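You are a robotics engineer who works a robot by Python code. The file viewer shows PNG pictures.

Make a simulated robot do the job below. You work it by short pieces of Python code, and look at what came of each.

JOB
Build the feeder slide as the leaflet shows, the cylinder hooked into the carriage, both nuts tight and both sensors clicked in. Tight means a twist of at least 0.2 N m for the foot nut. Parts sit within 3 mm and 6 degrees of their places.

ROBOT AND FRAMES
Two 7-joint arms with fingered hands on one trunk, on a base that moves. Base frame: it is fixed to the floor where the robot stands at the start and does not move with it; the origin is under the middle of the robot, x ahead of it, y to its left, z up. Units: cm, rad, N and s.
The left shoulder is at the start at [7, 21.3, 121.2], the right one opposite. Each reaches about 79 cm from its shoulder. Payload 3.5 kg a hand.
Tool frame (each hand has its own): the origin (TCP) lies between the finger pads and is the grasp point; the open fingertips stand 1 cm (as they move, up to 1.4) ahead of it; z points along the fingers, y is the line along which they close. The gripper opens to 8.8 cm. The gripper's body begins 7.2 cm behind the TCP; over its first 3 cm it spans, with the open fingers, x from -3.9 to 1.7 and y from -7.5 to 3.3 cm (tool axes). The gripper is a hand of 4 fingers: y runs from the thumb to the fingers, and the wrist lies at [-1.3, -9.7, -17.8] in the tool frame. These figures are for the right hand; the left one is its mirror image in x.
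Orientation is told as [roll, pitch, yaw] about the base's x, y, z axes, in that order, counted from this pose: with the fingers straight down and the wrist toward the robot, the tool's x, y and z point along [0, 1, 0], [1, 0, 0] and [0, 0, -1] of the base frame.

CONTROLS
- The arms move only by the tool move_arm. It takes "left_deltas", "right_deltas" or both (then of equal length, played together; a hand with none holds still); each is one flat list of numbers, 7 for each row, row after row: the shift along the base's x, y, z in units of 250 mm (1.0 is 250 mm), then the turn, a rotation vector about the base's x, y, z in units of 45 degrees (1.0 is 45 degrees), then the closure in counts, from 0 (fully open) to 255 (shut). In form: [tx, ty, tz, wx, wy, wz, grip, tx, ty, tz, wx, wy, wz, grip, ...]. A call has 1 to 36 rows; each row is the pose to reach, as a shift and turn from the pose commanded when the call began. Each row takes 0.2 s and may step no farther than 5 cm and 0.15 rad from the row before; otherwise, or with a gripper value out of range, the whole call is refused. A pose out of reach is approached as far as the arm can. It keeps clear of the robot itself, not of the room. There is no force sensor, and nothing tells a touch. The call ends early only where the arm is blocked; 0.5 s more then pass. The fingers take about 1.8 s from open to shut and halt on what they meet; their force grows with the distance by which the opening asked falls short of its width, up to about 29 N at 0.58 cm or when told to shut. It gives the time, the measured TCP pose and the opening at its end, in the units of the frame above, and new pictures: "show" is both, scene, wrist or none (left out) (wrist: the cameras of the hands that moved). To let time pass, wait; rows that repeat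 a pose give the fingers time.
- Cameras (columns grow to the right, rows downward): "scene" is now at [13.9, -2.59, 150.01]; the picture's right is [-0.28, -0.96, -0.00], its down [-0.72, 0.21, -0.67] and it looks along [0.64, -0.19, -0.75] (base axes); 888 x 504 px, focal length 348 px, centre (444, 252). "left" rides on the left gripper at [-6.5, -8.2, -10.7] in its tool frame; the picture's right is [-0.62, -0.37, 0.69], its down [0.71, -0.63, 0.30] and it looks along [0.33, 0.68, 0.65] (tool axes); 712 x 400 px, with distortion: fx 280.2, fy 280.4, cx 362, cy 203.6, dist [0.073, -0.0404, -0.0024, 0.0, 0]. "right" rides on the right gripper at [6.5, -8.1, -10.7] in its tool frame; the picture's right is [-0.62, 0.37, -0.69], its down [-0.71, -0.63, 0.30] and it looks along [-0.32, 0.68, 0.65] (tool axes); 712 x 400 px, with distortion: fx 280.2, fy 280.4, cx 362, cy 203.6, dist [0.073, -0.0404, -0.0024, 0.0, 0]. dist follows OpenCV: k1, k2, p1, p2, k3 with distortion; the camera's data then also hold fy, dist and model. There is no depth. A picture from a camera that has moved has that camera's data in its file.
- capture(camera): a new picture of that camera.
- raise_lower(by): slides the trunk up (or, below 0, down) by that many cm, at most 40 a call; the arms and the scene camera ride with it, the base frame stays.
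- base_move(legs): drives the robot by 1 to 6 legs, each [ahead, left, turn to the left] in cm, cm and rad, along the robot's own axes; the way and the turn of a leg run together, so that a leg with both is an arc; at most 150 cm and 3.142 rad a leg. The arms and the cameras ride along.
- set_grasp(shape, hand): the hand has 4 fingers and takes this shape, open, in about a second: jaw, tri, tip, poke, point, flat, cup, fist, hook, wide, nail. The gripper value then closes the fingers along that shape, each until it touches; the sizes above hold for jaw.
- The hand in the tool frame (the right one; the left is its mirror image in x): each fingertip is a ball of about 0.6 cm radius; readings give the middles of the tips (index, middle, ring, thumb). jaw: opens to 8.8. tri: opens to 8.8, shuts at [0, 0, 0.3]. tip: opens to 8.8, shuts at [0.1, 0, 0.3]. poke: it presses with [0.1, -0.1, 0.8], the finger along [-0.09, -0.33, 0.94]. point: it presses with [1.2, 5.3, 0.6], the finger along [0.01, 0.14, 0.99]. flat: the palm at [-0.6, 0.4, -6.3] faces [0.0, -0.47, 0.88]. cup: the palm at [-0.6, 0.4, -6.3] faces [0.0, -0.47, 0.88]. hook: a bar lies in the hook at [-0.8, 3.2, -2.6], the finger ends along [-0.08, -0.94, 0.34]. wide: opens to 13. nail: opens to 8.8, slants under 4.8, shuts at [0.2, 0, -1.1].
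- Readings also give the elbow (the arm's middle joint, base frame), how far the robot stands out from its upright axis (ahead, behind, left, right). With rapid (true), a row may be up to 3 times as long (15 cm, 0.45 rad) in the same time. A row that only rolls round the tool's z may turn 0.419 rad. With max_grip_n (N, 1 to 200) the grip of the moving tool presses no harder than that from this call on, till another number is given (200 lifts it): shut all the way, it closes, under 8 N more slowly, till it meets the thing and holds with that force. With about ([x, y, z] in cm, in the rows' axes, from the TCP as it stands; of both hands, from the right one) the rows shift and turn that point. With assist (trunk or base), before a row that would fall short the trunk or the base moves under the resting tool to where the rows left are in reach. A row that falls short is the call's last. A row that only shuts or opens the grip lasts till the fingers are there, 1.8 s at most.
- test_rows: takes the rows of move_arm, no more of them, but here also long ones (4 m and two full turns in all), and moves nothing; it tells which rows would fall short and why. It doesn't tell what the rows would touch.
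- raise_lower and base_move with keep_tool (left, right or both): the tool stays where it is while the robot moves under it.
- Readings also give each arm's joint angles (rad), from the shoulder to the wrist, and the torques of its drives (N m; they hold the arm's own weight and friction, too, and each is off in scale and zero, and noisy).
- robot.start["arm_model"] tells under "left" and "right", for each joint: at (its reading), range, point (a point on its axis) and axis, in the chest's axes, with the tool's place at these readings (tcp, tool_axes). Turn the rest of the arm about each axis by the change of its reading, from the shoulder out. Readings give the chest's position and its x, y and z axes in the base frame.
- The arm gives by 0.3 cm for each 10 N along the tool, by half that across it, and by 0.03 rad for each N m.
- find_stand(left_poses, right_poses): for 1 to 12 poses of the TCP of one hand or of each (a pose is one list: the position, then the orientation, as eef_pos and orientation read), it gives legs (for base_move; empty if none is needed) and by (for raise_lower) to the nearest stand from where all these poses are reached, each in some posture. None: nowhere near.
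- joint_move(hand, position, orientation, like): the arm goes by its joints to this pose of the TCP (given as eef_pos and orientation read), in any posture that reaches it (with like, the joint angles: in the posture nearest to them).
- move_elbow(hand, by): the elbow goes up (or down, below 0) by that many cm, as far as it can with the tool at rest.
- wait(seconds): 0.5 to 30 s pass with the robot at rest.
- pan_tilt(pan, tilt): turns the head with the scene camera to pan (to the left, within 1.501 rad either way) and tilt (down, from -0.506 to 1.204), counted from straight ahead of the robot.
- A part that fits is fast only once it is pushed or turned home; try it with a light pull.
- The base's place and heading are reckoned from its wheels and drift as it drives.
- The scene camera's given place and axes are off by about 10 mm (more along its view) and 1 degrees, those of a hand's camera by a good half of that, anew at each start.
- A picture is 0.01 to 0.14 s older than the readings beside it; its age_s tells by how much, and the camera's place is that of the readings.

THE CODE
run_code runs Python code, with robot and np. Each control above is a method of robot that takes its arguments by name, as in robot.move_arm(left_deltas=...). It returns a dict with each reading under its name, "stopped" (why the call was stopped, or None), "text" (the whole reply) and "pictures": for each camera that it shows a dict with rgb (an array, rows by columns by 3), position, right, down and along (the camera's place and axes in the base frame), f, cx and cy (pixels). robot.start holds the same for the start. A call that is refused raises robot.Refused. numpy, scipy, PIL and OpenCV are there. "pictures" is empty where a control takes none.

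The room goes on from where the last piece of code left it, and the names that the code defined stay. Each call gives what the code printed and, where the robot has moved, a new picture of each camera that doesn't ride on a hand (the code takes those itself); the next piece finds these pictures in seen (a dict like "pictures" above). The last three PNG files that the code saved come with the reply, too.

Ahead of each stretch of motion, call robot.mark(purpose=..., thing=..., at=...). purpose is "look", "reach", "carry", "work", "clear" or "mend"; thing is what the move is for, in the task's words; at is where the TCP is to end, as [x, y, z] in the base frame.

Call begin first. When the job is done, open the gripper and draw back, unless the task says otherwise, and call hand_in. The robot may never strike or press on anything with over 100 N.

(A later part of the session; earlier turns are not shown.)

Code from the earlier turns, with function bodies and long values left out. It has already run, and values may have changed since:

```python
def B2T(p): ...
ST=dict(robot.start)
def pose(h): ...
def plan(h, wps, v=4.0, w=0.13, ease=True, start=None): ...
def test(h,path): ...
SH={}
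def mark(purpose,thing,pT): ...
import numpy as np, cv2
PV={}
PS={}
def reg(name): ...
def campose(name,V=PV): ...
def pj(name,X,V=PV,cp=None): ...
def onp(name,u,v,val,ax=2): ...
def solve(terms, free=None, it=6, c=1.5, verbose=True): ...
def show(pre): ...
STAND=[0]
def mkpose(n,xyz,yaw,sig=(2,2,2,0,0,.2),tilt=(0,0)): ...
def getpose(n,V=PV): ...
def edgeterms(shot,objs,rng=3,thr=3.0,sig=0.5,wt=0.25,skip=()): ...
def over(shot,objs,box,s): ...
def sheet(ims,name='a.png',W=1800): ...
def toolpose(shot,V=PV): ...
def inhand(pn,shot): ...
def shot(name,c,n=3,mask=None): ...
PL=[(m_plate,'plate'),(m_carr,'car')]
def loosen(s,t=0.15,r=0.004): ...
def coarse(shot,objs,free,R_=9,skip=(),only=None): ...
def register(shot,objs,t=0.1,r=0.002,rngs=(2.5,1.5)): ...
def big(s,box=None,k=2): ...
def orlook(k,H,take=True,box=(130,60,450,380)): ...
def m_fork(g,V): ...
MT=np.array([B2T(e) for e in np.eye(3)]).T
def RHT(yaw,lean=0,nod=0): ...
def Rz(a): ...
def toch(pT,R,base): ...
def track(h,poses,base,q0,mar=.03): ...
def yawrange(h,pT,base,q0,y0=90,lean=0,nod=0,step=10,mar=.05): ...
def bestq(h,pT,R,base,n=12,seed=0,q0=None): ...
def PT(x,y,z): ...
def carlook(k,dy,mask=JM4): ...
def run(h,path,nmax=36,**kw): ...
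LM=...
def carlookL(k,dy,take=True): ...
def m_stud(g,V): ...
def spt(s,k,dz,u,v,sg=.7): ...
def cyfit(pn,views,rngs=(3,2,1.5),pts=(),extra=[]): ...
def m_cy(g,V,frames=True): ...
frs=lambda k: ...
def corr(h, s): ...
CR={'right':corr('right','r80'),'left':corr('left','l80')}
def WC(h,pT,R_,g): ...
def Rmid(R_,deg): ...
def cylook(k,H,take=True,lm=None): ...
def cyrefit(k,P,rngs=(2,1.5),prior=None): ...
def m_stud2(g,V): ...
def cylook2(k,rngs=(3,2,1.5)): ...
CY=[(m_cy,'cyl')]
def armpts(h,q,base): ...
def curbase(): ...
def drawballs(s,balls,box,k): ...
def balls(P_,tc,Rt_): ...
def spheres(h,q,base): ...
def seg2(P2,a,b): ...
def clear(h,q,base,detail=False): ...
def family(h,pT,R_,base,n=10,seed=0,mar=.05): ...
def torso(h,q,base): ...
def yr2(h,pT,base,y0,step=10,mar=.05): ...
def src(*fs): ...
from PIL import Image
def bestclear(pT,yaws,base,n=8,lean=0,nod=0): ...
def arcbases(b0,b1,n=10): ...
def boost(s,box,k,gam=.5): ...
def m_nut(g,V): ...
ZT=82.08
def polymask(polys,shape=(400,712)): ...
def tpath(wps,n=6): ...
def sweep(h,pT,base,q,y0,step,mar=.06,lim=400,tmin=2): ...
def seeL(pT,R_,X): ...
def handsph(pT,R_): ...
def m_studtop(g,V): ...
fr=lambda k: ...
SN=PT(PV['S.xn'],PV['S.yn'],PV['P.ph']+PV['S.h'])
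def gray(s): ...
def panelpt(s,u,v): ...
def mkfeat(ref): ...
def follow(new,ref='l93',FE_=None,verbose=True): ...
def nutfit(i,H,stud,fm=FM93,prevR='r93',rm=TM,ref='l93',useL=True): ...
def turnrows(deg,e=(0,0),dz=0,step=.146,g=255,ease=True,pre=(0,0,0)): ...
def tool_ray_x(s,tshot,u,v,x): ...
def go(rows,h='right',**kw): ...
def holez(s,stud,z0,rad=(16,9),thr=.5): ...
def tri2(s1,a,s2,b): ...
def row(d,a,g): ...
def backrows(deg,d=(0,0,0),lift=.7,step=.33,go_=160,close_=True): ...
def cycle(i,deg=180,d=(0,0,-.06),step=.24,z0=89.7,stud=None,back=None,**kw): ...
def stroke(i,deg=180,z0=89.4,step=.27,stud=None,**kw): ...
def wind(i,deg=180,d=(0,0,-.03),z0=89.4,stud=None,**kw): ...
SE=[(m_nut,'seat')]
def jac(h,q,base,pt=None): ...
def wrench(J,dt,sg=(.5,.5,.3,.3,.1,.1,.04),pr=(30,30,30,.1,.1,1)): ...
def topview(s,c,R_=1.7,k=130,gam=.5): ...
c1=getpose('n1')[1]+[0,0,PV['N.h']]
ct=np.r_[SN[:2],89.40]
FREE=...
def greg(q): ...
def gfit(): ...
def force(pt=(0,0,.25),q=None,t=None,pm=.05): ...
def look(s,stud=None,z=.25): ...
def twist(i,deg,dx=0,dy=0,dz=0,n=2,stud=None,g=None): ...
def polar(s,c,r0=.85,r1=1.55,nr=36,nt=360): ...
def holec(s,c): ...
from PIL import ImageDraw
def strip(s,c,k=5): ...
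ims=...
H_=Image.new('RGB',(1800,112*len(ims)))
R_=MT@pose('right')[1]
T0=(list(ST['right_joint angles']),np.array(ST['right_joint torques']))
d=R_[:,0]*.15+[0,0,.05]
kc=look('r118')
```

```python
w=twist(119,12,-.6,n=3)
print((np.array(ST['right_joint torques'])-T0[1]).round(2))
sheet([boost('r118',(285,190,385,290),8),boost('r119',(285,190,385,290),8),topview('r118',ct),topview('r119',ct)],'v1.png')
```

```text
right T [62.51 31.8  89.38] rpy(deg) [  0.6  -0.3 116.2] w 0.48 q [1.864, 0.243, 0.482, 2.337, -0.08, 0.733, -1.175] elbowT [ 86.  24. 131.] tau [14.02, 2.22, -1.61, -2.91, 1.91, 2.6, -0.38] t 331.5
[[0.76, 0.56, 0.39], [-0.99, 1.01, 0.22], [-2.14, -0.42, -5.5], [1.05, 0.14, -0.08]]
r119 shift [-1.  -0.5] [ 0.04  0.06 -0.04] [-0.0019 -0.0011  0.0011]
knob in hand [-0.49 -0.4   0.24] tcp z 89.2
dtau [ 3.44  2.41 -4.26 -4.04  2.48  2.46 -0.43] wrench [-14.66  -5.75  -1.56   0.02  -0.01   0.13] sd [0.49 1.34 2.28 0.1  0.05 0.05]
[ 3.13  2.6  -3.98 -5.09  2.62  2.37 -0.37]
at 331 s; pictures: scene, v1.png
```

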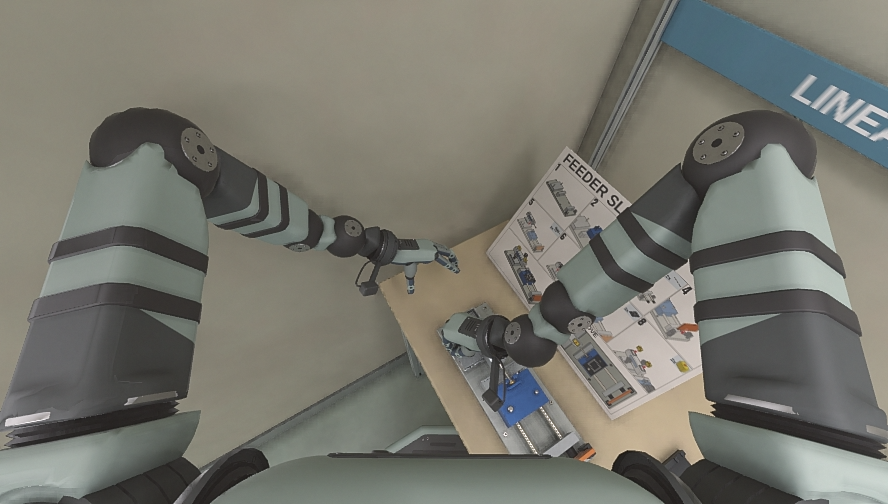

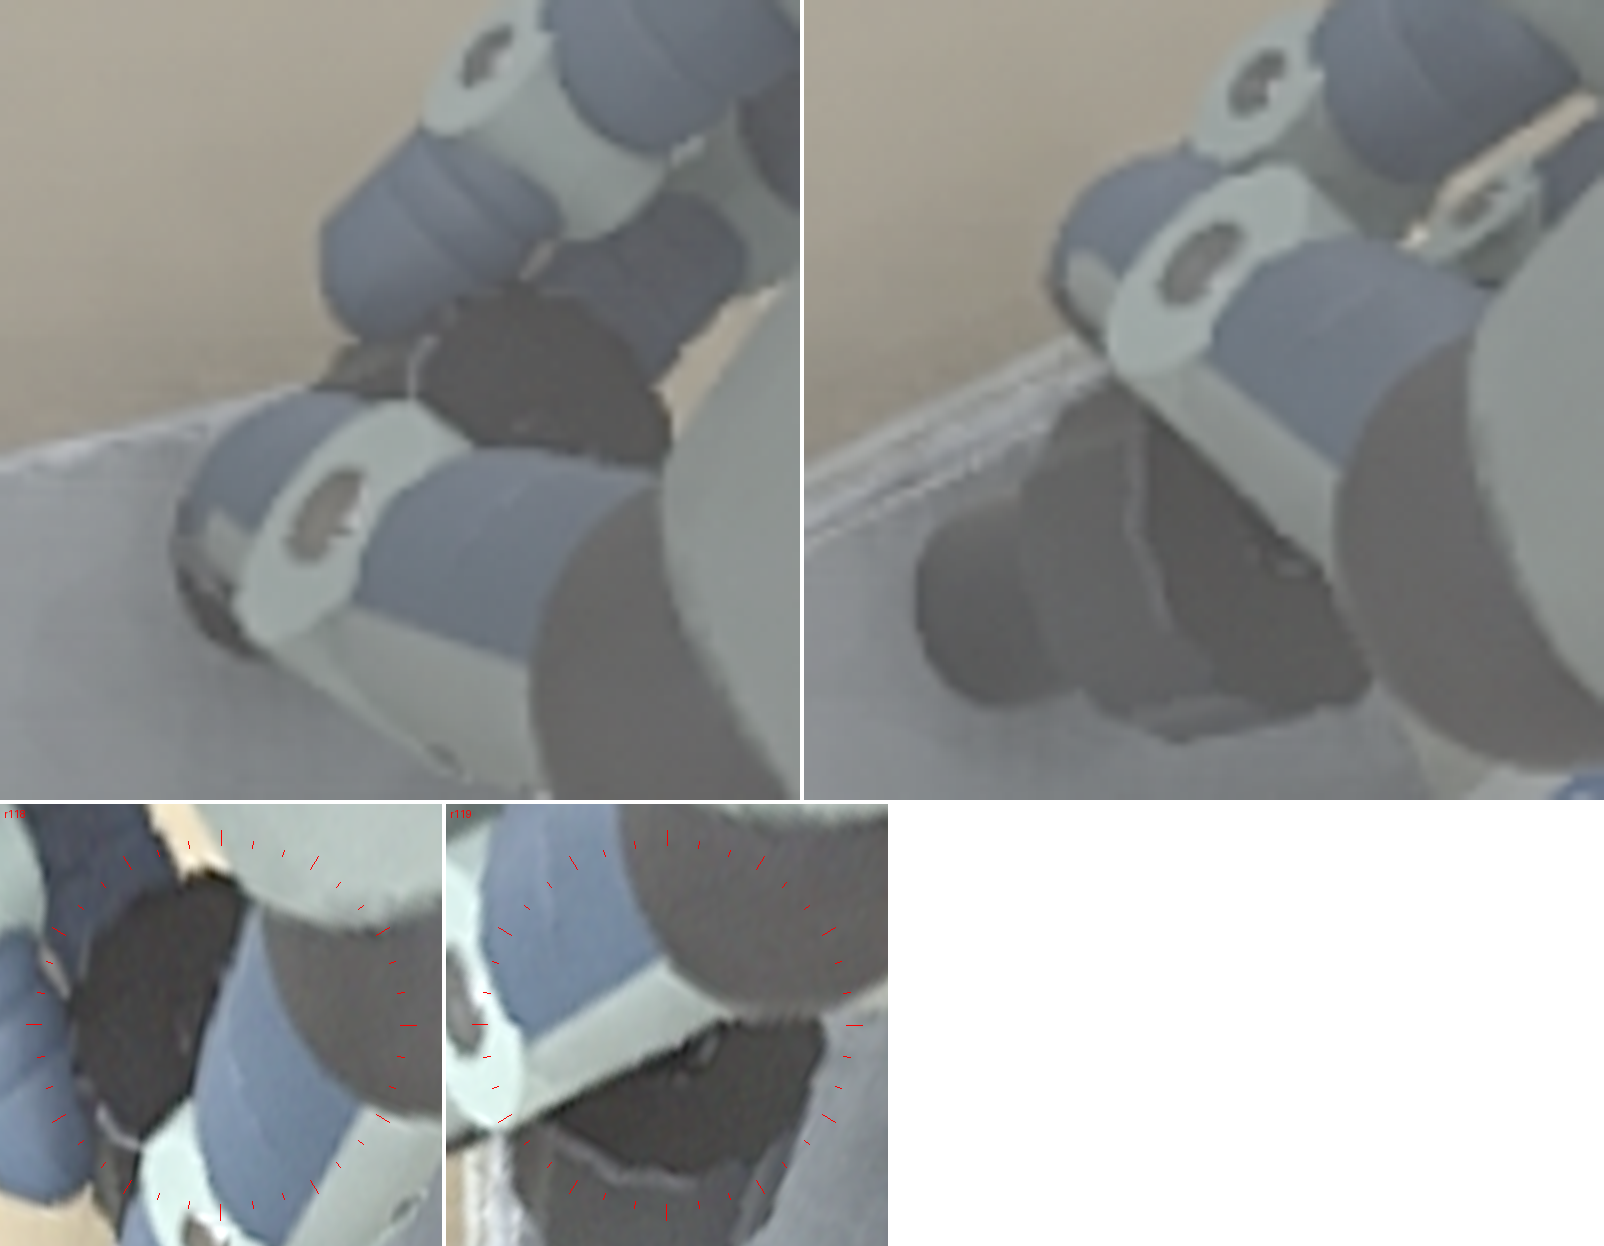

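```python
R_=MT@pose('right')[1]; d=R_[:,0]*1.2
go(row(d*.5,0,255)+row(d,0,255)+row(d,0,160)+row(d*.25,0,160)); print(ST['right_fingertips']); kc=look('r120'); force(kc); FREE.append((ST['right_joint angles'],list(ST['right_joint torques']))); GP=gfit()
shot('l120','left',3,mask=LM)
sheet([over('r120',SE+CY,(270,180,400,310),6),topview('r120',ct),boost('l120',(520,20,712,200),4)],'v1.png')
```

```text
right T [63.08 31.63 89.06] rpy(deg) [ -0.1  -0.1 115.7] w 3.3 q [1.862, 0.241, 0.476, 2.34, -0.073, 0.749, -1.173] elbowT [ 86.  24. 131.] tau [11.12, -0.4, 2.53, 2.65, -0.55, 0.35, 0.08] t 333.7
[[0.73, 2.22, 0.3], [-0.69, 2.22, 0.31], [-2.1, -0.62, -4.64], [-0.03, -2.48, 0.29]]
r120 shift [-4. -1.] [0.12 0.11 0.04] [-0.0003 -0.0012  0.0003]
knob in hand [ 0.05 -0.    0.25] tcp z 88.98
dtau [ 0.56 -0.2  -0.07  1.49  0.01  0.21  0.03] wrench [-0.9  -3.76 -6.35 -0.02 -0.01  0.07] sd [0.52 1.36 2.27 0.1  0.05 0.05]
at 334 s; pictures: scene, v1.png
```

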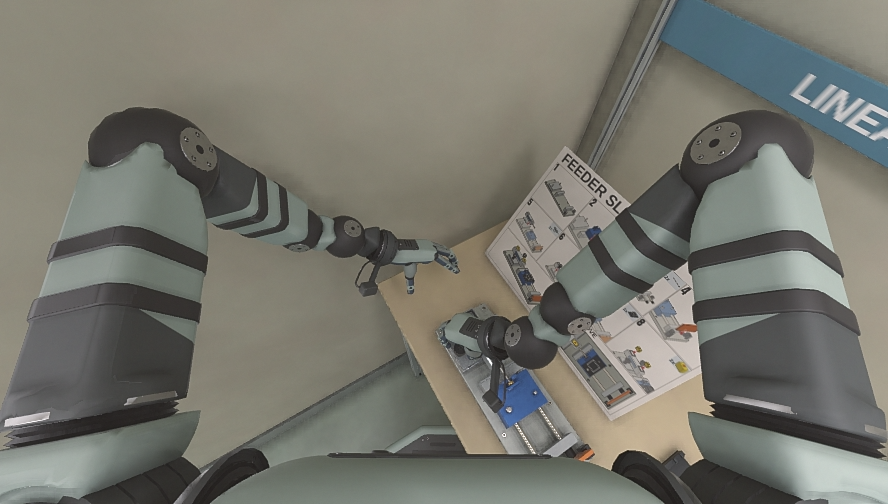

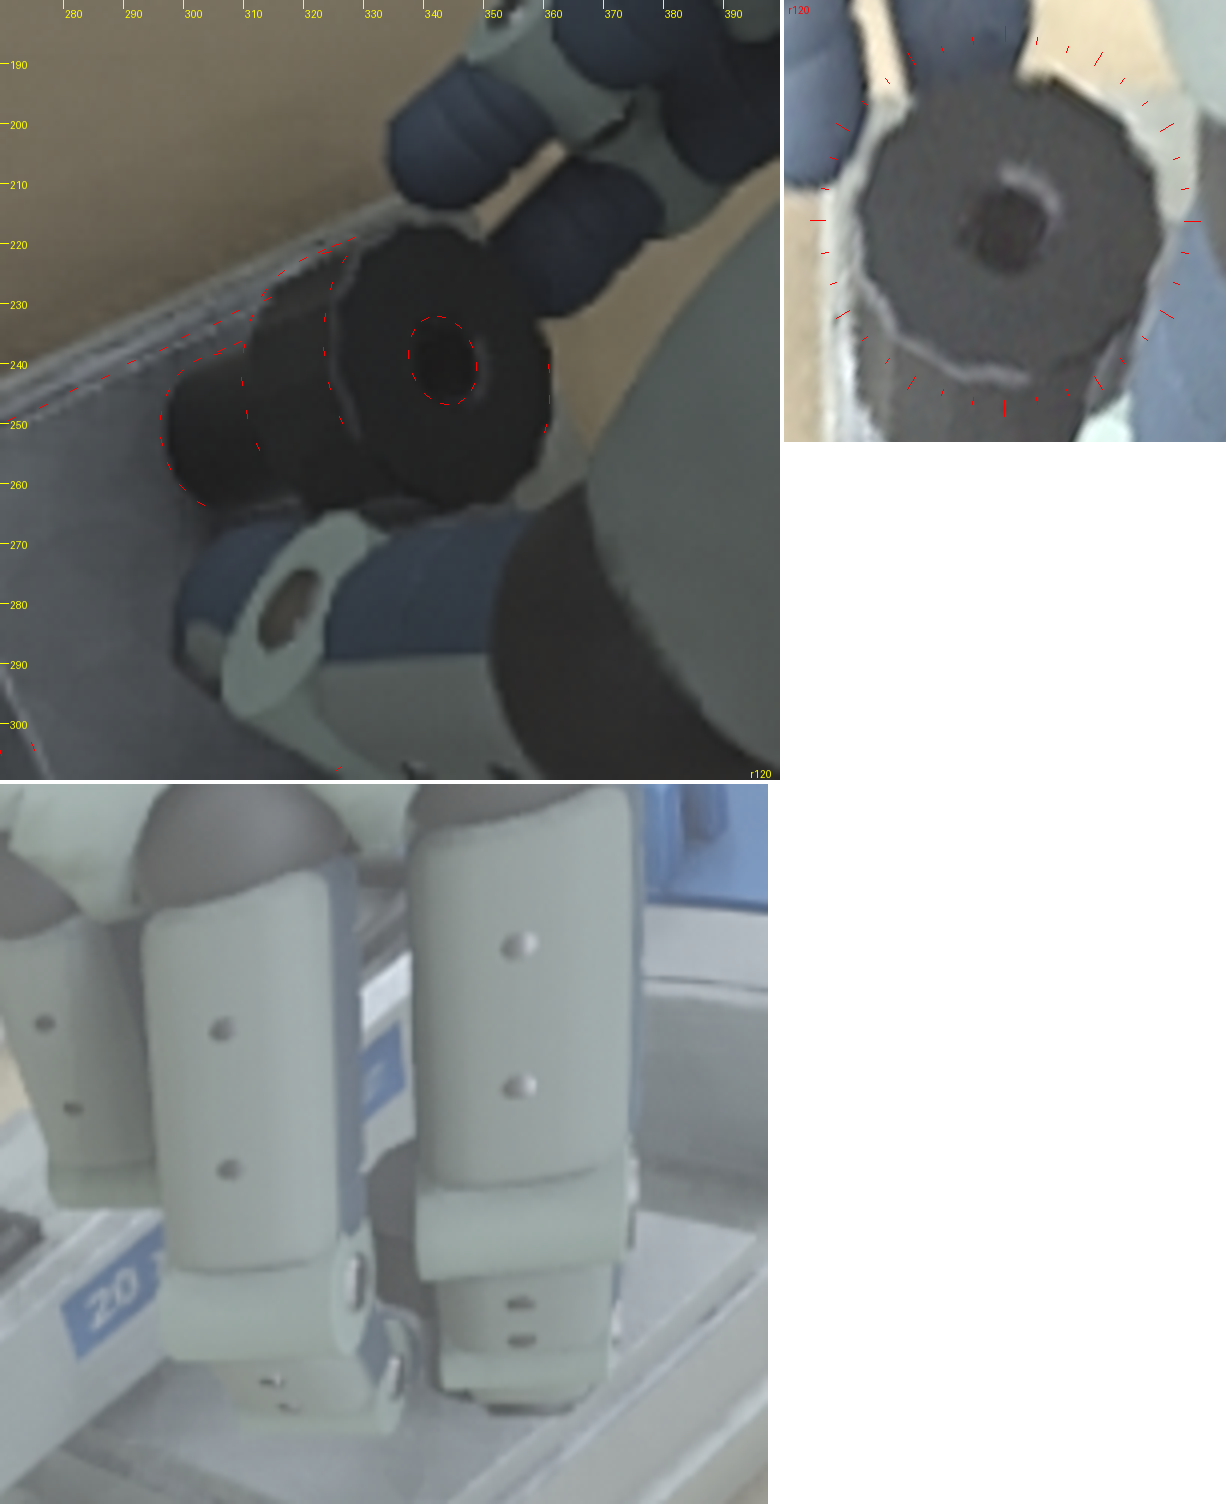

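```python
def side(s,c,z0=.25,z1=.85,r=1.17,nt=1440):
    c=holec(s,c) if s not in ('r118','r119') else np.array(c); t=np.radians(np.arange(nt)*360/nt); z=np.linspace(z0,z1,14); T_,Z_=np.meshgrid(t,z)
    uv=pj(s,np.c_[c[0]+r*np.cos(T_).ravel(),c[1]+r*np.sin(T_).ravel(),c[2]-Z_.ravel()]).astype(np.float32)
    a=cv2.remap(SH[s]['rgb'].astype(np.float32).mean(2),uv[:,0].reshape(T_.shape),uv[:,1].reshape(T_.shape),cv2.INTER_CUBIC)
    o=campose(s)[0]; return a.mean(0),np.degrees(np.arctan2(o[1]-c[1],o[0]-c[0]))%360
from scipy.ndimage import gaussian_filter1d
W_=Image.new('RGB',(1500,900),'white'); d=ImageDraw.Draw(W_)
for k,s in enumerate(('r108o','r109','r112','r113','r114','r115','r116','r117','r110','r120','r111','r119')):
    a,az=side(s,ct); g=np.gradient(gaussian_filter1d(a,4,mode='wrap')); out=[]
    for c in (228,254,280):
        i0=int((c-7)*4); seg=g[i0:i0+57]; j=np.argmax(np.abs(seg)); out.append(((i0+j)/4,round(float(seg[j]),2)))
    print(s,round(az),out)
    x=np.arange(200*4,310*4); y=a[x]; y=np.clip(y-np.median(y),-14,14); d.line([( (i-800)*3.3+30,40+k*72-v*2.4) for i,v in zip(x,y)],fill='black'); d.text((2,30+k*72),s,fill='red')
for t in range(200,311,5): d.line([(t*4-800)*3.3+30,0,(t*4-800)*3.3+30,900],fill=(255,200,200) if t%10 else (200,200,255)); d.text(((t*4-800)*3.3+32,885),str(t),fill='blue')
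W_.save('v1.png')
```

```text
r108o 296 [(np.float64(227.0), -0.88), (np.float64(251.0), -0.7), (np.float64(278.75), -0.28)]
r109 296 [(np.float64(235.0), 0.23), (np.float64(248.25), -0.66), (np.float64(276.5), -0.37)]
r112 295 [(np.float64(225.25), -0.65), (np.float64(250.5), -0.65), (np.float64(278.0), -0.31)]
r113 296 [(np.float64(225.75), -0.41), (np.float64(249.75), -0.63), (np.float64(277.25), -0.36)]
r114 296 [(np.float64(225.25), -0.62), (np.float64(250.5), -0.66), (np.float64(277.75), -0.36)]
r115 283 [(np.float64(221.25), -0.56), (np.float64(250.25), -0.34), (np.float64(276.5), -0.26)]
r116 274 [(np.float64(222.5), -0.74), (np.float64(250.25), -0.34), (np.float64(278.0), -0.24)]
r117 273 [(np.float64(225.0), -0.79), (np.float64(251.25), -0.27), (np.float64(279.25), -0.2)]
r110 273 [(np.float64(225.0), -0.9), (np.float64(250.75), -0.24), (np.float64(278.25), -0.18)]
r120 261 [(np.float64(223.75), -0.45), (np.float64(251.5), -0.2), (np.float64(279.25), -0.1)]
r111 262 [(np.float64(225.75), -0.5), (np.float64(253.5), -0.13), (np.float64(280.0), -0.1)]
r119 259 [(np.float64(223.25), -0.26), (np.float64(250.0), -0.03), (np.float64(280.0), 0.06)]
at 334 s; pictures: v1.png
```

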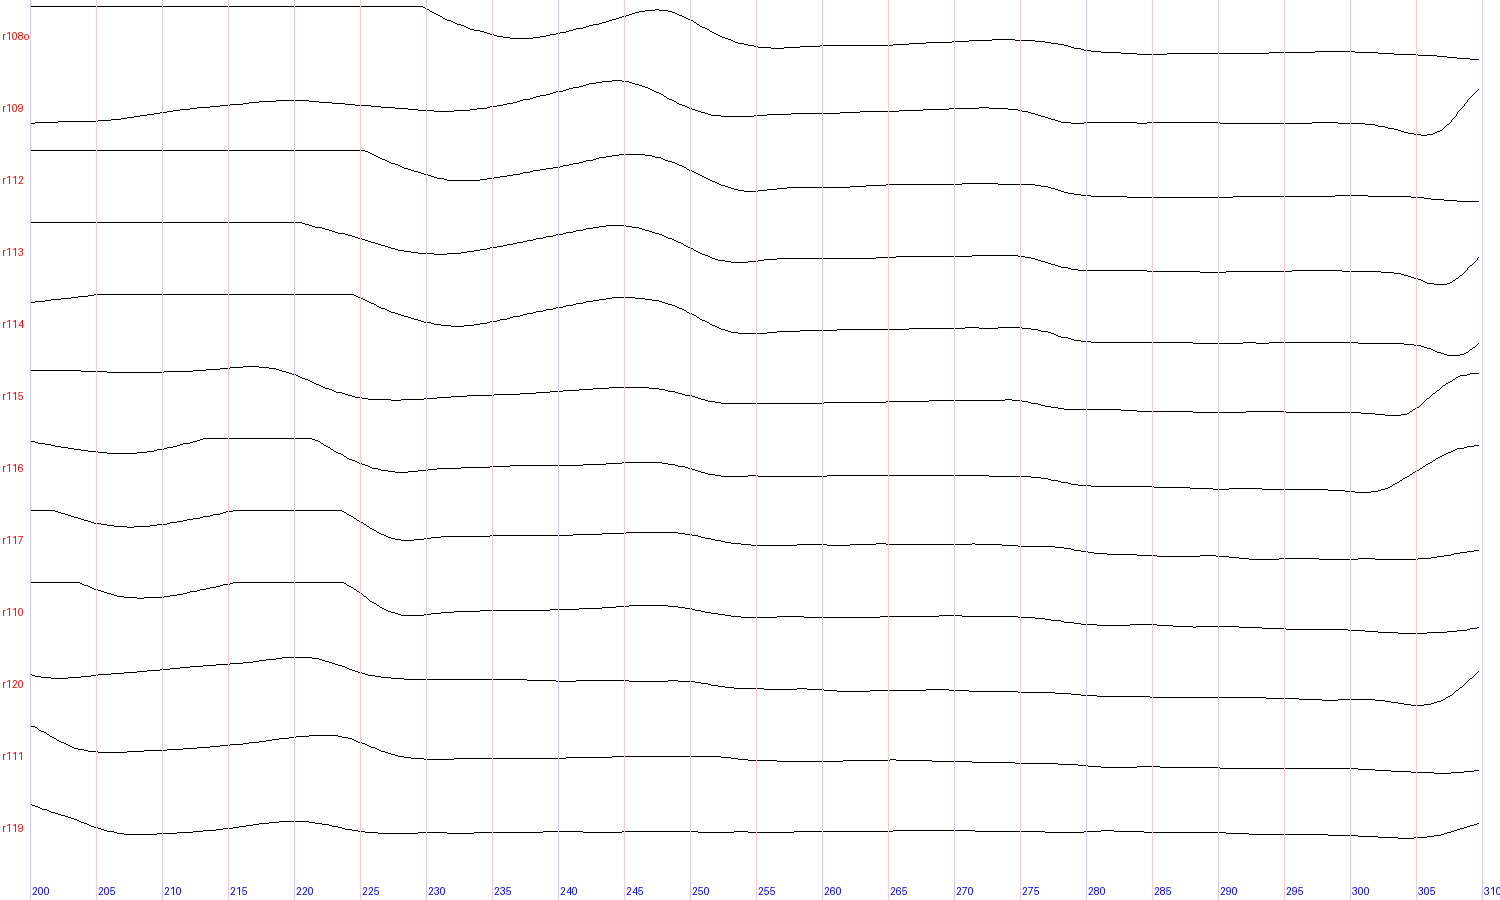

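```python
CR['right']=corr('right','r120')
def truebase():
    X,Y,hd,dz=curbase(); k=STAND[0]; c0=np.array([67,15,0.]); p_=Rz(PV[f'st{k}.a'])@(np.array([X,Y,0])-c0)+c0+[PV[f'st{k}.x'],PV[f'st{k}.y'],0]; return (p_[0],p_[1],hd+PV[f'st{k}.a'],dz+PV[f'st{k}.z'])
def stcorr():
    k=STAND[0]; c0=np.array([67,15,0.]); A=Rz(-PV[f'st{k}.a']); t=np.array([PV[f'st{k}.x'],PV[f'st{k}.y'],PV[f'st{k}.z']]); return A,c0-A@(c0+t)
CR['right']=stcorr()
def simpath(h,path,every=1):
    q=np.array(ST[h+'_joint angles']); b=curbase()
    for i,(p_,R_,g) in enumerate(path):
        q,e=track(h,[(B2T(p_),MT@R_)],b,q)[0]
        if i%every==0 or i==len(path)-1: print(i,B2T(p_).round(1),q.round(2),round(e,2),armpts(h,q,b)[0][3].round(0),{k:(float(v[0]),v[1]) for k,v in clear(h,q,truebase(),True).items() if k!='lwall'},round(torso(h,q,b),1))
    return q
p0=toolpose('r120')[1]
wps=[WC('right',p0+[0,0,2.5],RHT(117),160),WC('right',(70,34,99),RHT(122),155),WC('right',(83,34,109.5),RHT(112),150),WC('right',(95,32,113.5),RHT(98),145),WC('right',(104,31,112),RHT(91),140),WC('right',(108,30.8,104),RHT(90),140)]
path=plan('right',wps,v=4.3); q=simpath('right',path+plan('right',[WC('right',(108,31.2,84.8),RHT(90),140)],start=path[-1][:2])); test('right',path)
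```

```text
0 [63.2 31.7 91.4] [ 1.96  0.23  0.5   2.35 -0.02  0.66 -1.1 ] 0.0 [ 85.  23. 134.] {'panel': (18.1, 7), 'wedge': (19.7, 1), 'wall': (26.1, 0)} 5.8
1 [64.8 32.4 94.6] [ 2.1   0.29  0.5   2.38  0.    0.52 -1.1 ] 0.0 [ 86.  20. 137.] {'panel': (18.3, 7), 'wedge': (20.4, 1), 'wall': (25.5, 0)} 7.3
2 [68.1 33.7 97.5] [ 2.22  0.39  0.45  2.34  0.    0.32 -1.17] 0.0 [ 87.  17. 140.] {'panel': (16.7, 7), 'wedge': (19.3, 3), 'wall': (24.2, 0)} 10.4
3 [ 71.1  34.8 100.3] [ 2.33  0.46  0.41  2.3   0.02  0.15 -1.18] 0.0 [ 88.  13. 142.] {'panel': (15.5, 7), 'wedge': (17.6, 3), 'wall': (23.6, 0)} 13.1
4 [ 74.2  35.1 103.2] [ 2.45  0.53  0.37  2.27  0.05  0.03 -1.16] 0.0 [ 88.  10. 143.] {'panel': (14.5, 7), 'wedge': (16.1, 4), 'wall': (23.4, 0)} 15.2
5 [ 77.4  35.  106. ] [ 2.56  0.59  0.32  2.24  0.09 -0.09 -1.15] 0.0 [ 89.   7. 144.] {'panel': (13.3, 7), 'wedge': (14.6, 7), 'wall': (23.2, 0)} 17.2
6 [ 80.8  34.7 108.4] [ 2.66  0.65  0.26  2.19  0.12 -0.2  -1.16] 0.0 [ 89.   4. 145.] {'panel': (11.7, 7), 'wedge': (12.2, 7), 'wall': (23.2, 0)} 19.4
7 [ 84.3  34.5 110.3] [ 2.73  0.69  0.21  2.12  0.15 -0.3  -1.16] 0.0 [ 89.   2. 145.] {'panel': (9.8, 7), 'wedge': (10.3, 7), 'wall': (23.1, 0)} 21.8
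8 [ 88.1  33.9 112. ] [ 2.79  0.72  0.15  2.05  0.19 -0.37 -1.16] 0.0 [ 89.   0. 145.] {'panel': (7.7, 7), 'wedge': (9.3, 7), 'wall': (20.5, 2)} 24.2
9 [ 92.1  33.2 113.3] [ 2.83  0.75  0.1   1.97  0.22 -0.43 -1.17] 0.0 [ 89.  -1. 145.] {'panel': (5.8, 7), 'wedge': (9.2, 7), 'wall': (17.3, 2)} 26.9
10 [ 96.2  32.6 113.6] [ 2.83  0.77  0.05  1.87  0.23 -0.48 -1.18] 0.0 [ 89.  -1. 144.] {'panel': (5.4, 7), 'wedge': (9.5, 7), 'wall': (13.9, 2)} 29.8
11 [100.7  32.1 113.1] [ 2.77  0.8   0.03  1.73  0.22 -0.53 -1.21] 0.0 [ 90.  -1. 143.] {'panel': (5.7, 7), 'wedge': (10.3, 7), 'wall': (9.9, 2)} 33.4
12 [104.2  31.8 112.1] [ 2.7   0.82  0.02  1.62  0.2  -0.56 -1.22] 0.0 [ 91.   0. 142.] {'panel': (7.4, 7), 'wedge': (11.7, 7), 'wall': (6.9, 2)} 36.3
13 [106.5  31.7 109.3] [ 2.59  0.84  0.03  1.53  0.15 -0.57 -1.26] 0.0 [ 92.   1. 140.] {'panel': (8.4, 7), 'wedge': (12.0, 7), 'wall': (4.7, 2)} 38.3
14 [107.7  31.7 105.9] [ 2.47  0.87  0.06  1.48  0.1  -0.54 -1.28] 0.0 [ 93.   2. 138.] {'panel': (7.9, 6), 'wedge': (12.0, 7), 'wall': (3.5, 2)} 39.4
15 [108.   31.7 104.1] [ 2.41  0.88  0.07  1.46  0.08 -0.52 -1.29] 0.0 [ 94.   3. 137.] {'panel': (6.4, 6), 'wedge': (11.0, 6), 'wall': (3.2, 2)} 39.8
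16 [108.   31.7 102.3] [ 2.36  0.89  0.09  1.45  0.05 -0.49 -1.29] 0.0 [ 94.   3. 136.] {'panel': (4.9, 6), 'wedge': (9.5, 6), 'wall': (3.2, 2)} 39.8
17 [108.   31.8  98.9] [ 2.24  0.9   0.12  1.42  0.   -0.45 -1.3 ] 0.0 [ 95.   4. 134.] {'panel': (2.8, 6), 'wedge': (6.9, 6), 'wall': (3.2, 2)} 39.8
18 [108.   31.9  95.5] [ 2.11  0.9   0.17  1.38 -0.06 -0.41 -1.31] 0.0 [ 95.   5. 132.] {'panel': (2.6, 6), 'wedge': (5.1, 6), 'wall': (3.2, 2)} 39.8
19 [108.   32.   92.1] [ 1.98  0.89  0.22  1.32 -0.11 -0.39 -1.31] 0.0 [ 96.   6. 130.] {'panel': (4.2, 6), 'wedge': (4.3, 6), 'wall': (3.2, 2)} 39.8
20 [108.   32.   88.7] [ 1.83  0.88  0.28  1.24 -0.17 -0.37 -1.3 ] 0.0 [ 96.   7. 127.] {'panel': (5.8, 1), 'wedge': (3.5, 6), 'wall': (3.2, 2)} 39.9
21 [108.   32.1  86.1] [ 1.72  0.86  0.32  1.17 -0.22 -0.37 -1.29] 0.0 [ 96.   8. 125.] {'panel': (4.3, 1), 'wedge': (2.9, 6), 'wall': (3.2, 2)} 39.9
22 [108.   32.1  84.9] [ 1.66  0.85  0.34  1.13 -0.24 -0.37 -1.28] 0.0 [ 96.   8. 124.] {'panel': (3.6, 1), 'wedge': (2.7, 6), 'wall': (3.2, 2)} 40.0
every row is in reach
right fingertips at the last pose, as now bent (base frame): [[112.4, -4.1, 103.9], [113.8, -4.5, 103.9], [114.2, -7.6, 108.9], [111.6, -8.6, 103.9]]
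at 334 s; pictures: scene
```

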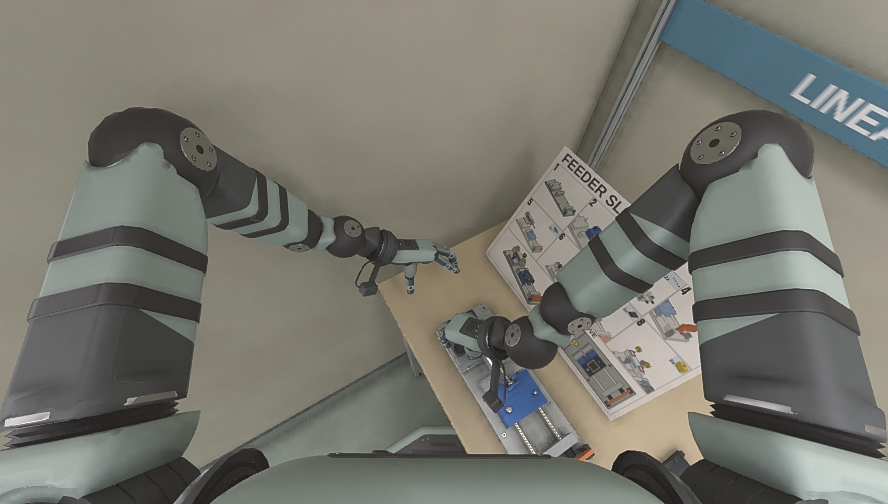

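```python
print('sign',onp('s87',700,50,115,0),onp('s87',560,22,115,0))
mark('reach','second thumb nut',(108,31.3,84.8))
r=run('right',path); print(clear('right',ST['right_joint angles'],truebase(),True),curbase())
shot('r121','right',4); shot('l121','left',4,mask=LM); reg('r121'); follow('l121'); print(holez('l121',SN,89.45))
big('r121',None,2.2).save('v1.png'); sheet([over('l121',SE,(590,90,700,190),8),boost('l121',(590,90,700,190),8)],'v2.png')
```

```text
sign [115.    -1.11 121.69] [115.    19.77 121.22]
right T [108.08  31.89 104.23] rpy(deg) [ 0.2  0.  90.8] w 3.9 q [2.471, 0.89, 0.023, 1.487, 0.073, -0.525, -1.292] elbowT [ 93.   2. 137.] tau [11.38, -7.14, 3.63, -4.19, -0.53, 0.27, 0.08] t 337.8
{'panel': (np.float64(6.9), 6), 'wedge': (np.float64(11.5), 6), 'wall': (np.float64(3.2), 2), 'lwall': (np.float64(28.6), 7)} (np.float64(44.84588412523578), np.float64(5.60901747420396), 1.052, 3.9200000000000017)
l121 follow n 6 res 0.21 7.0
(np.float64(89.435), array([ 1.9 , -0.09]), array([643.52, 118.26]))
at 338 s; pictures: scene, v1.png, v2.png
```

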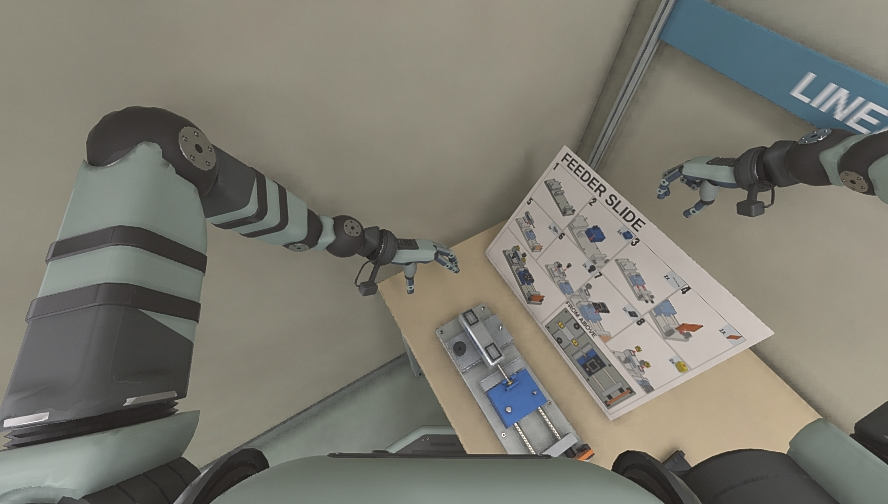

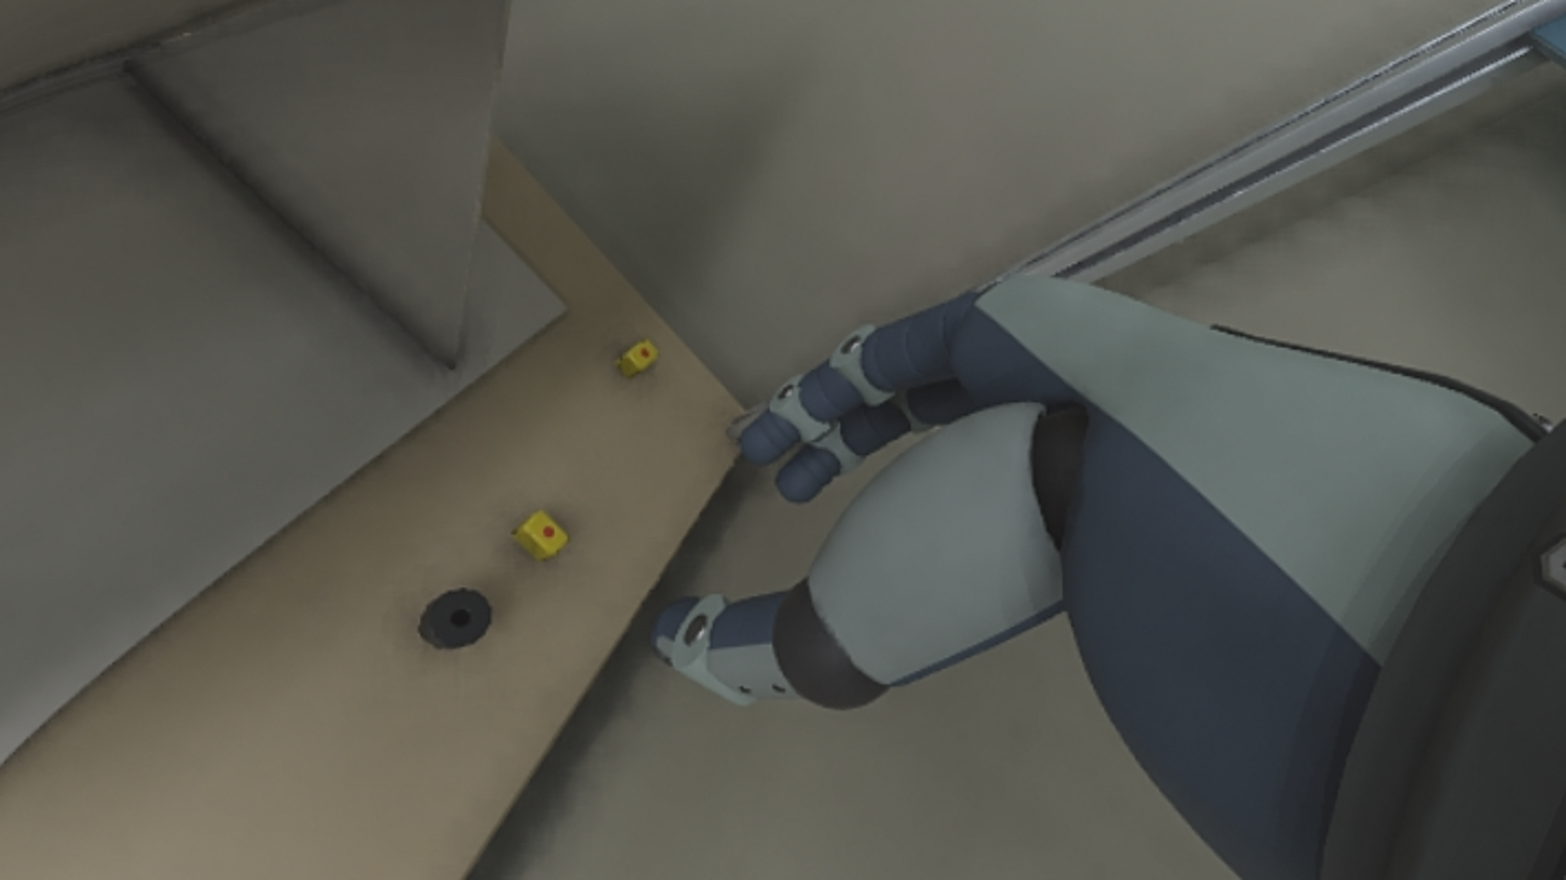

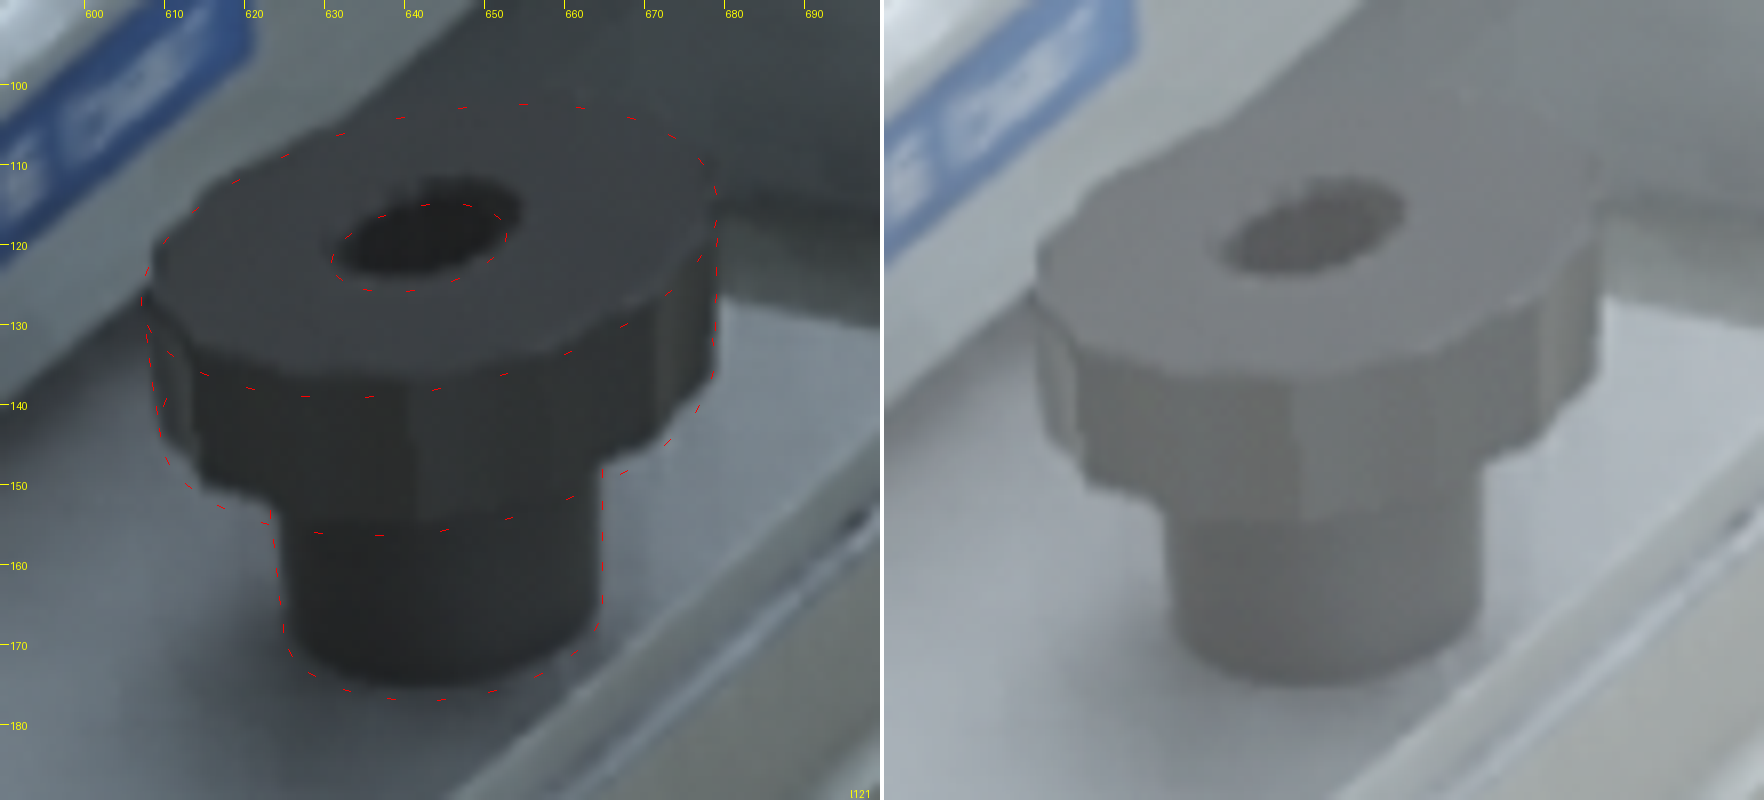

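```python
p_=onp('r121',209.5,280.8,ZT+3.0,2); print(p_, 'sens1',onp('r121',249.3,241.8,ZT+2.2,2),'sens2',onp('r121',293.3,160.5,ZT+2.2,2))
mkpose('n2',(p_[0],p_[1],82.01),0,(1,1,.01,1e-4,1e-4,1e-4)); N2=[(m_nut,'n2')]
for rg in (2.5,1.5): solve(edgeterms('r121',N2,rg),free=lambda k:k.startswith('n2.'),it=2,verbose=False)
show('n2'); print('rib',onp('r121',206,167,82.3,2),'base corner',onp('r121',258,140,82.2,2),'edge',onp('r121',213,398,ZT,2),onp('r121',335,209,ZT,2),onp('r121',225,62,ZT,2))
sheet([over('r121',N2,(180,255,235,305),11),boost('r121',(225,222,270,262),16,.7),boost('r121',(272,145,308,180),18,.7)],'v1.png')
```

```text
[107.73  31.33  85.08] sens1 [108.21  37.01  84.28] sens2 [105.36  49.9   84.28]
n2.x=107.66(0.02) n2.y=31.34(0.02) n2.z=82.01(0.01) n2.rx=0.0000(0.0001) n2.ry=-0.0000(0.0001) n2.a=-0.0000(0.0001)
rib [99.35 41.27 82.3 ] base corner [100.41  49.59  82.2 ] edge [115.69  24.61  82.08] [115.32  51.33  82.08] [90.3  54.95 82.08]
at 338 s; pictures: v1.png
```

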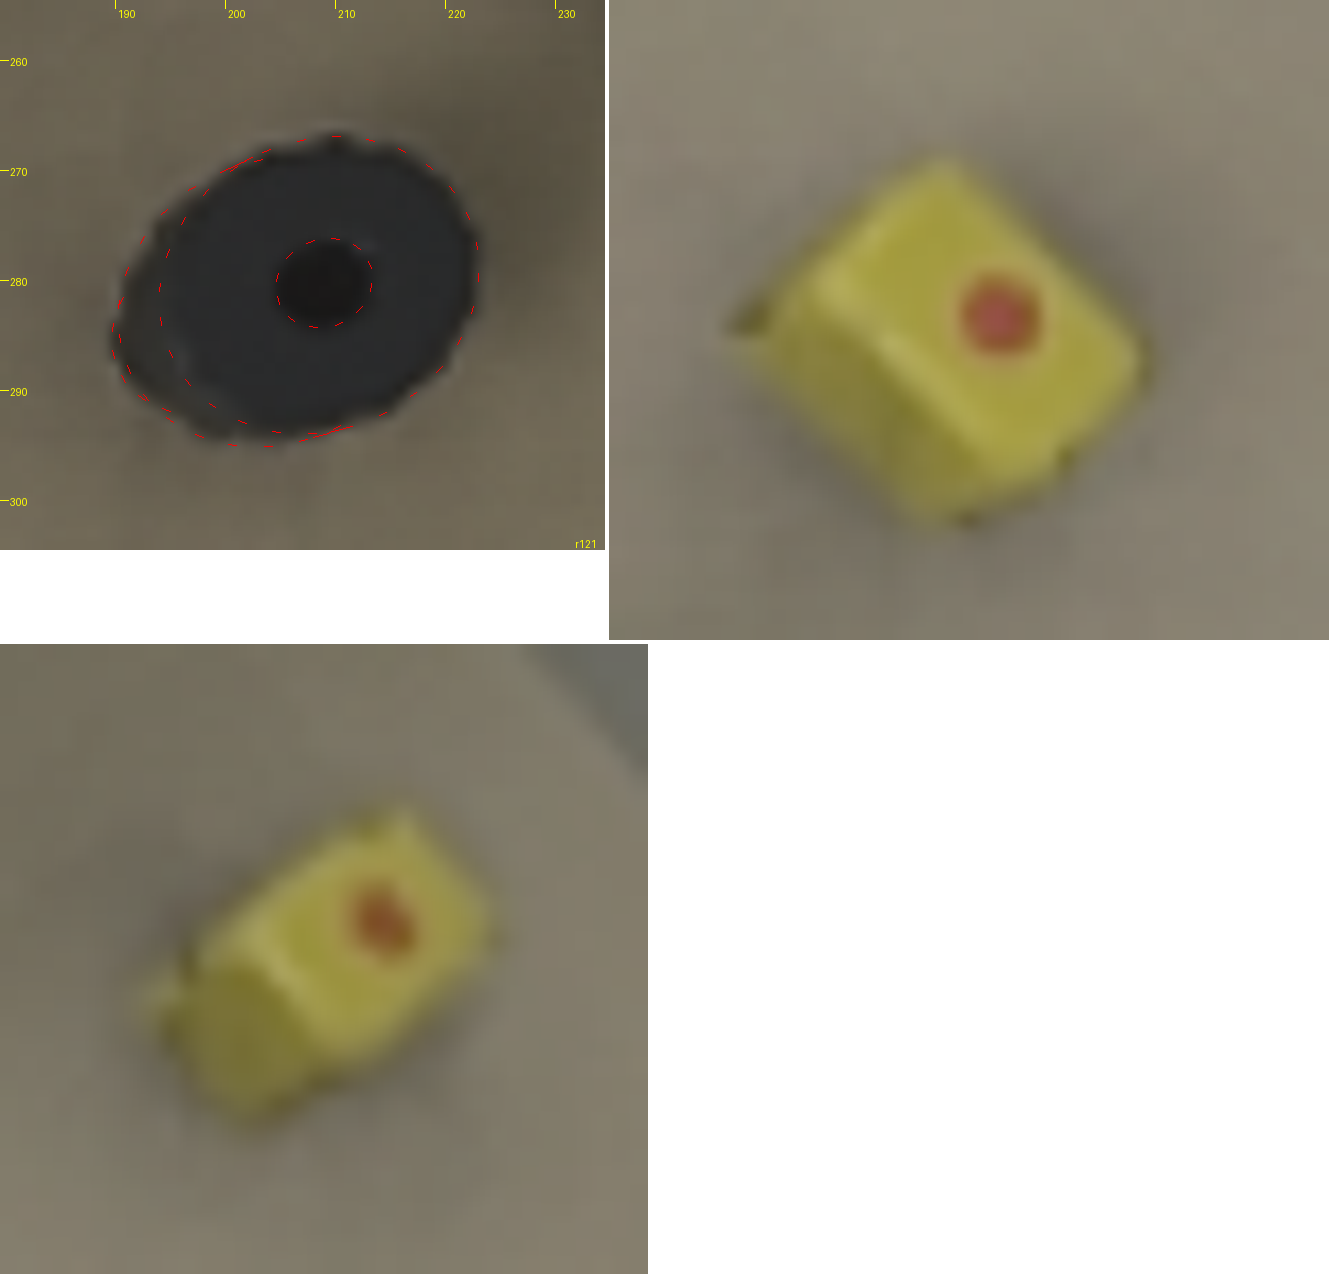

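```python
CR['right']=corr('right','r121'); tn=getpose('n2')[1]
path=plan('right',[WC('right',(107.9,31.2,96),RHT(90),142),WC('right',tn+[0,-.07,6.3],RHT(90),145)],v=3.2); q=simpath('right',path,2)
r=run('right',path); print(clear('right',ST['right_joint angles'],truebase(),True),curbase())
shot('r122','right',4); reg('r122')
for s in ('r121','r122'): loosen(s,.1,.002)
PS['n2.z']=.07
coarse('r122',N2,lambda k:k.startswith('r122.t'))
for rg in (2.5,1.5): solve(edgeterms('r121',N2,rg)+edgeterms('r122',N2,rg),free=lambda k:k.startswith(('n2.','r121.','r122.')),it=2,verbose=False)
show('n2'); print(inhand('n2','r122')[1])
big('r122',None,2.2).save('v1.png'); sheet([over('r122',N2,(250,215,335,290),9),boost('r122',(315,150,385,215),12,.7)],'v2.png')
```

```text
0 [108.1  31.9 102.7] [ 2.37  0.88  0.08  1.45  0.04 -0.51 -1.28] 0.0 [ 94.   3. 136.] {'panel': (5.3, 6), 'wedge': (9.9, 6), 'wall': (3.1, 2)} 39.9
2 [108.   32.1  97.1] [ 2.18  0.89  0.14  1.4  -0.04 -0.43 -1.29] 0.0 [ 95.   5. 133.] {'panel': (2.3, 6), 'wedge': (5.8, 6), 'wall': (3.3, 2)} 39.8
4 [107.8  32.2  91.5] [ 1.96  0.88  0.22  1.32 -0.13 -0.38 -1.29] 0.0 [ 96.   6. 130.] {'panel': (4.2, 6), 'wedge': (4.0, 6), 'wall': (3.5, 2)} 39.7
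6 [107.7  32.2  88.4] [ 1.83  0.87  0.26  1.25 -0.18 -0.36 -1.29] 0.02 [ 96.   7. 127.] {'panel': (5.5, 1), 'wedge': (3.1, 6), 'wall': (3.6, 2)} 39.6
right T [107.55  32.19  88.44] rpy(deg) [ 0.2 -0.1 90.9] w 3.89 q [1.881, 0.892, 0.213, 1.297, -0.199, -0.347, -1.299] elbowT [ 96.   7. 128.] tau [11.84, -3.17, 2.77, -4.2, -0.7, 0.23, 0.1] t 339.7
{'panel': (np.float64(5.5), 6), 'wedge': (np.float64(3.2), 6), 'wall': (np.float64(3.6), 2), 'lwall': (np.float64(28.2), 7)} (np.float64(44.84588412523578), np.float64(5.60901747420396), 1.052, 3.9200000000000017)
n2.x=107.72(0.08) n2.y=31.35(0.08) n2.z=81.98(0.06) n2.rx=0.0000(0.0001) n2.ry=-0.0000(0.0001) n2.a=-0.0000(0.0001)
[-0.25774139  0.19392324  6.3630745 ]
at 340 s; pictures: scene, v1.png, v2.png
```

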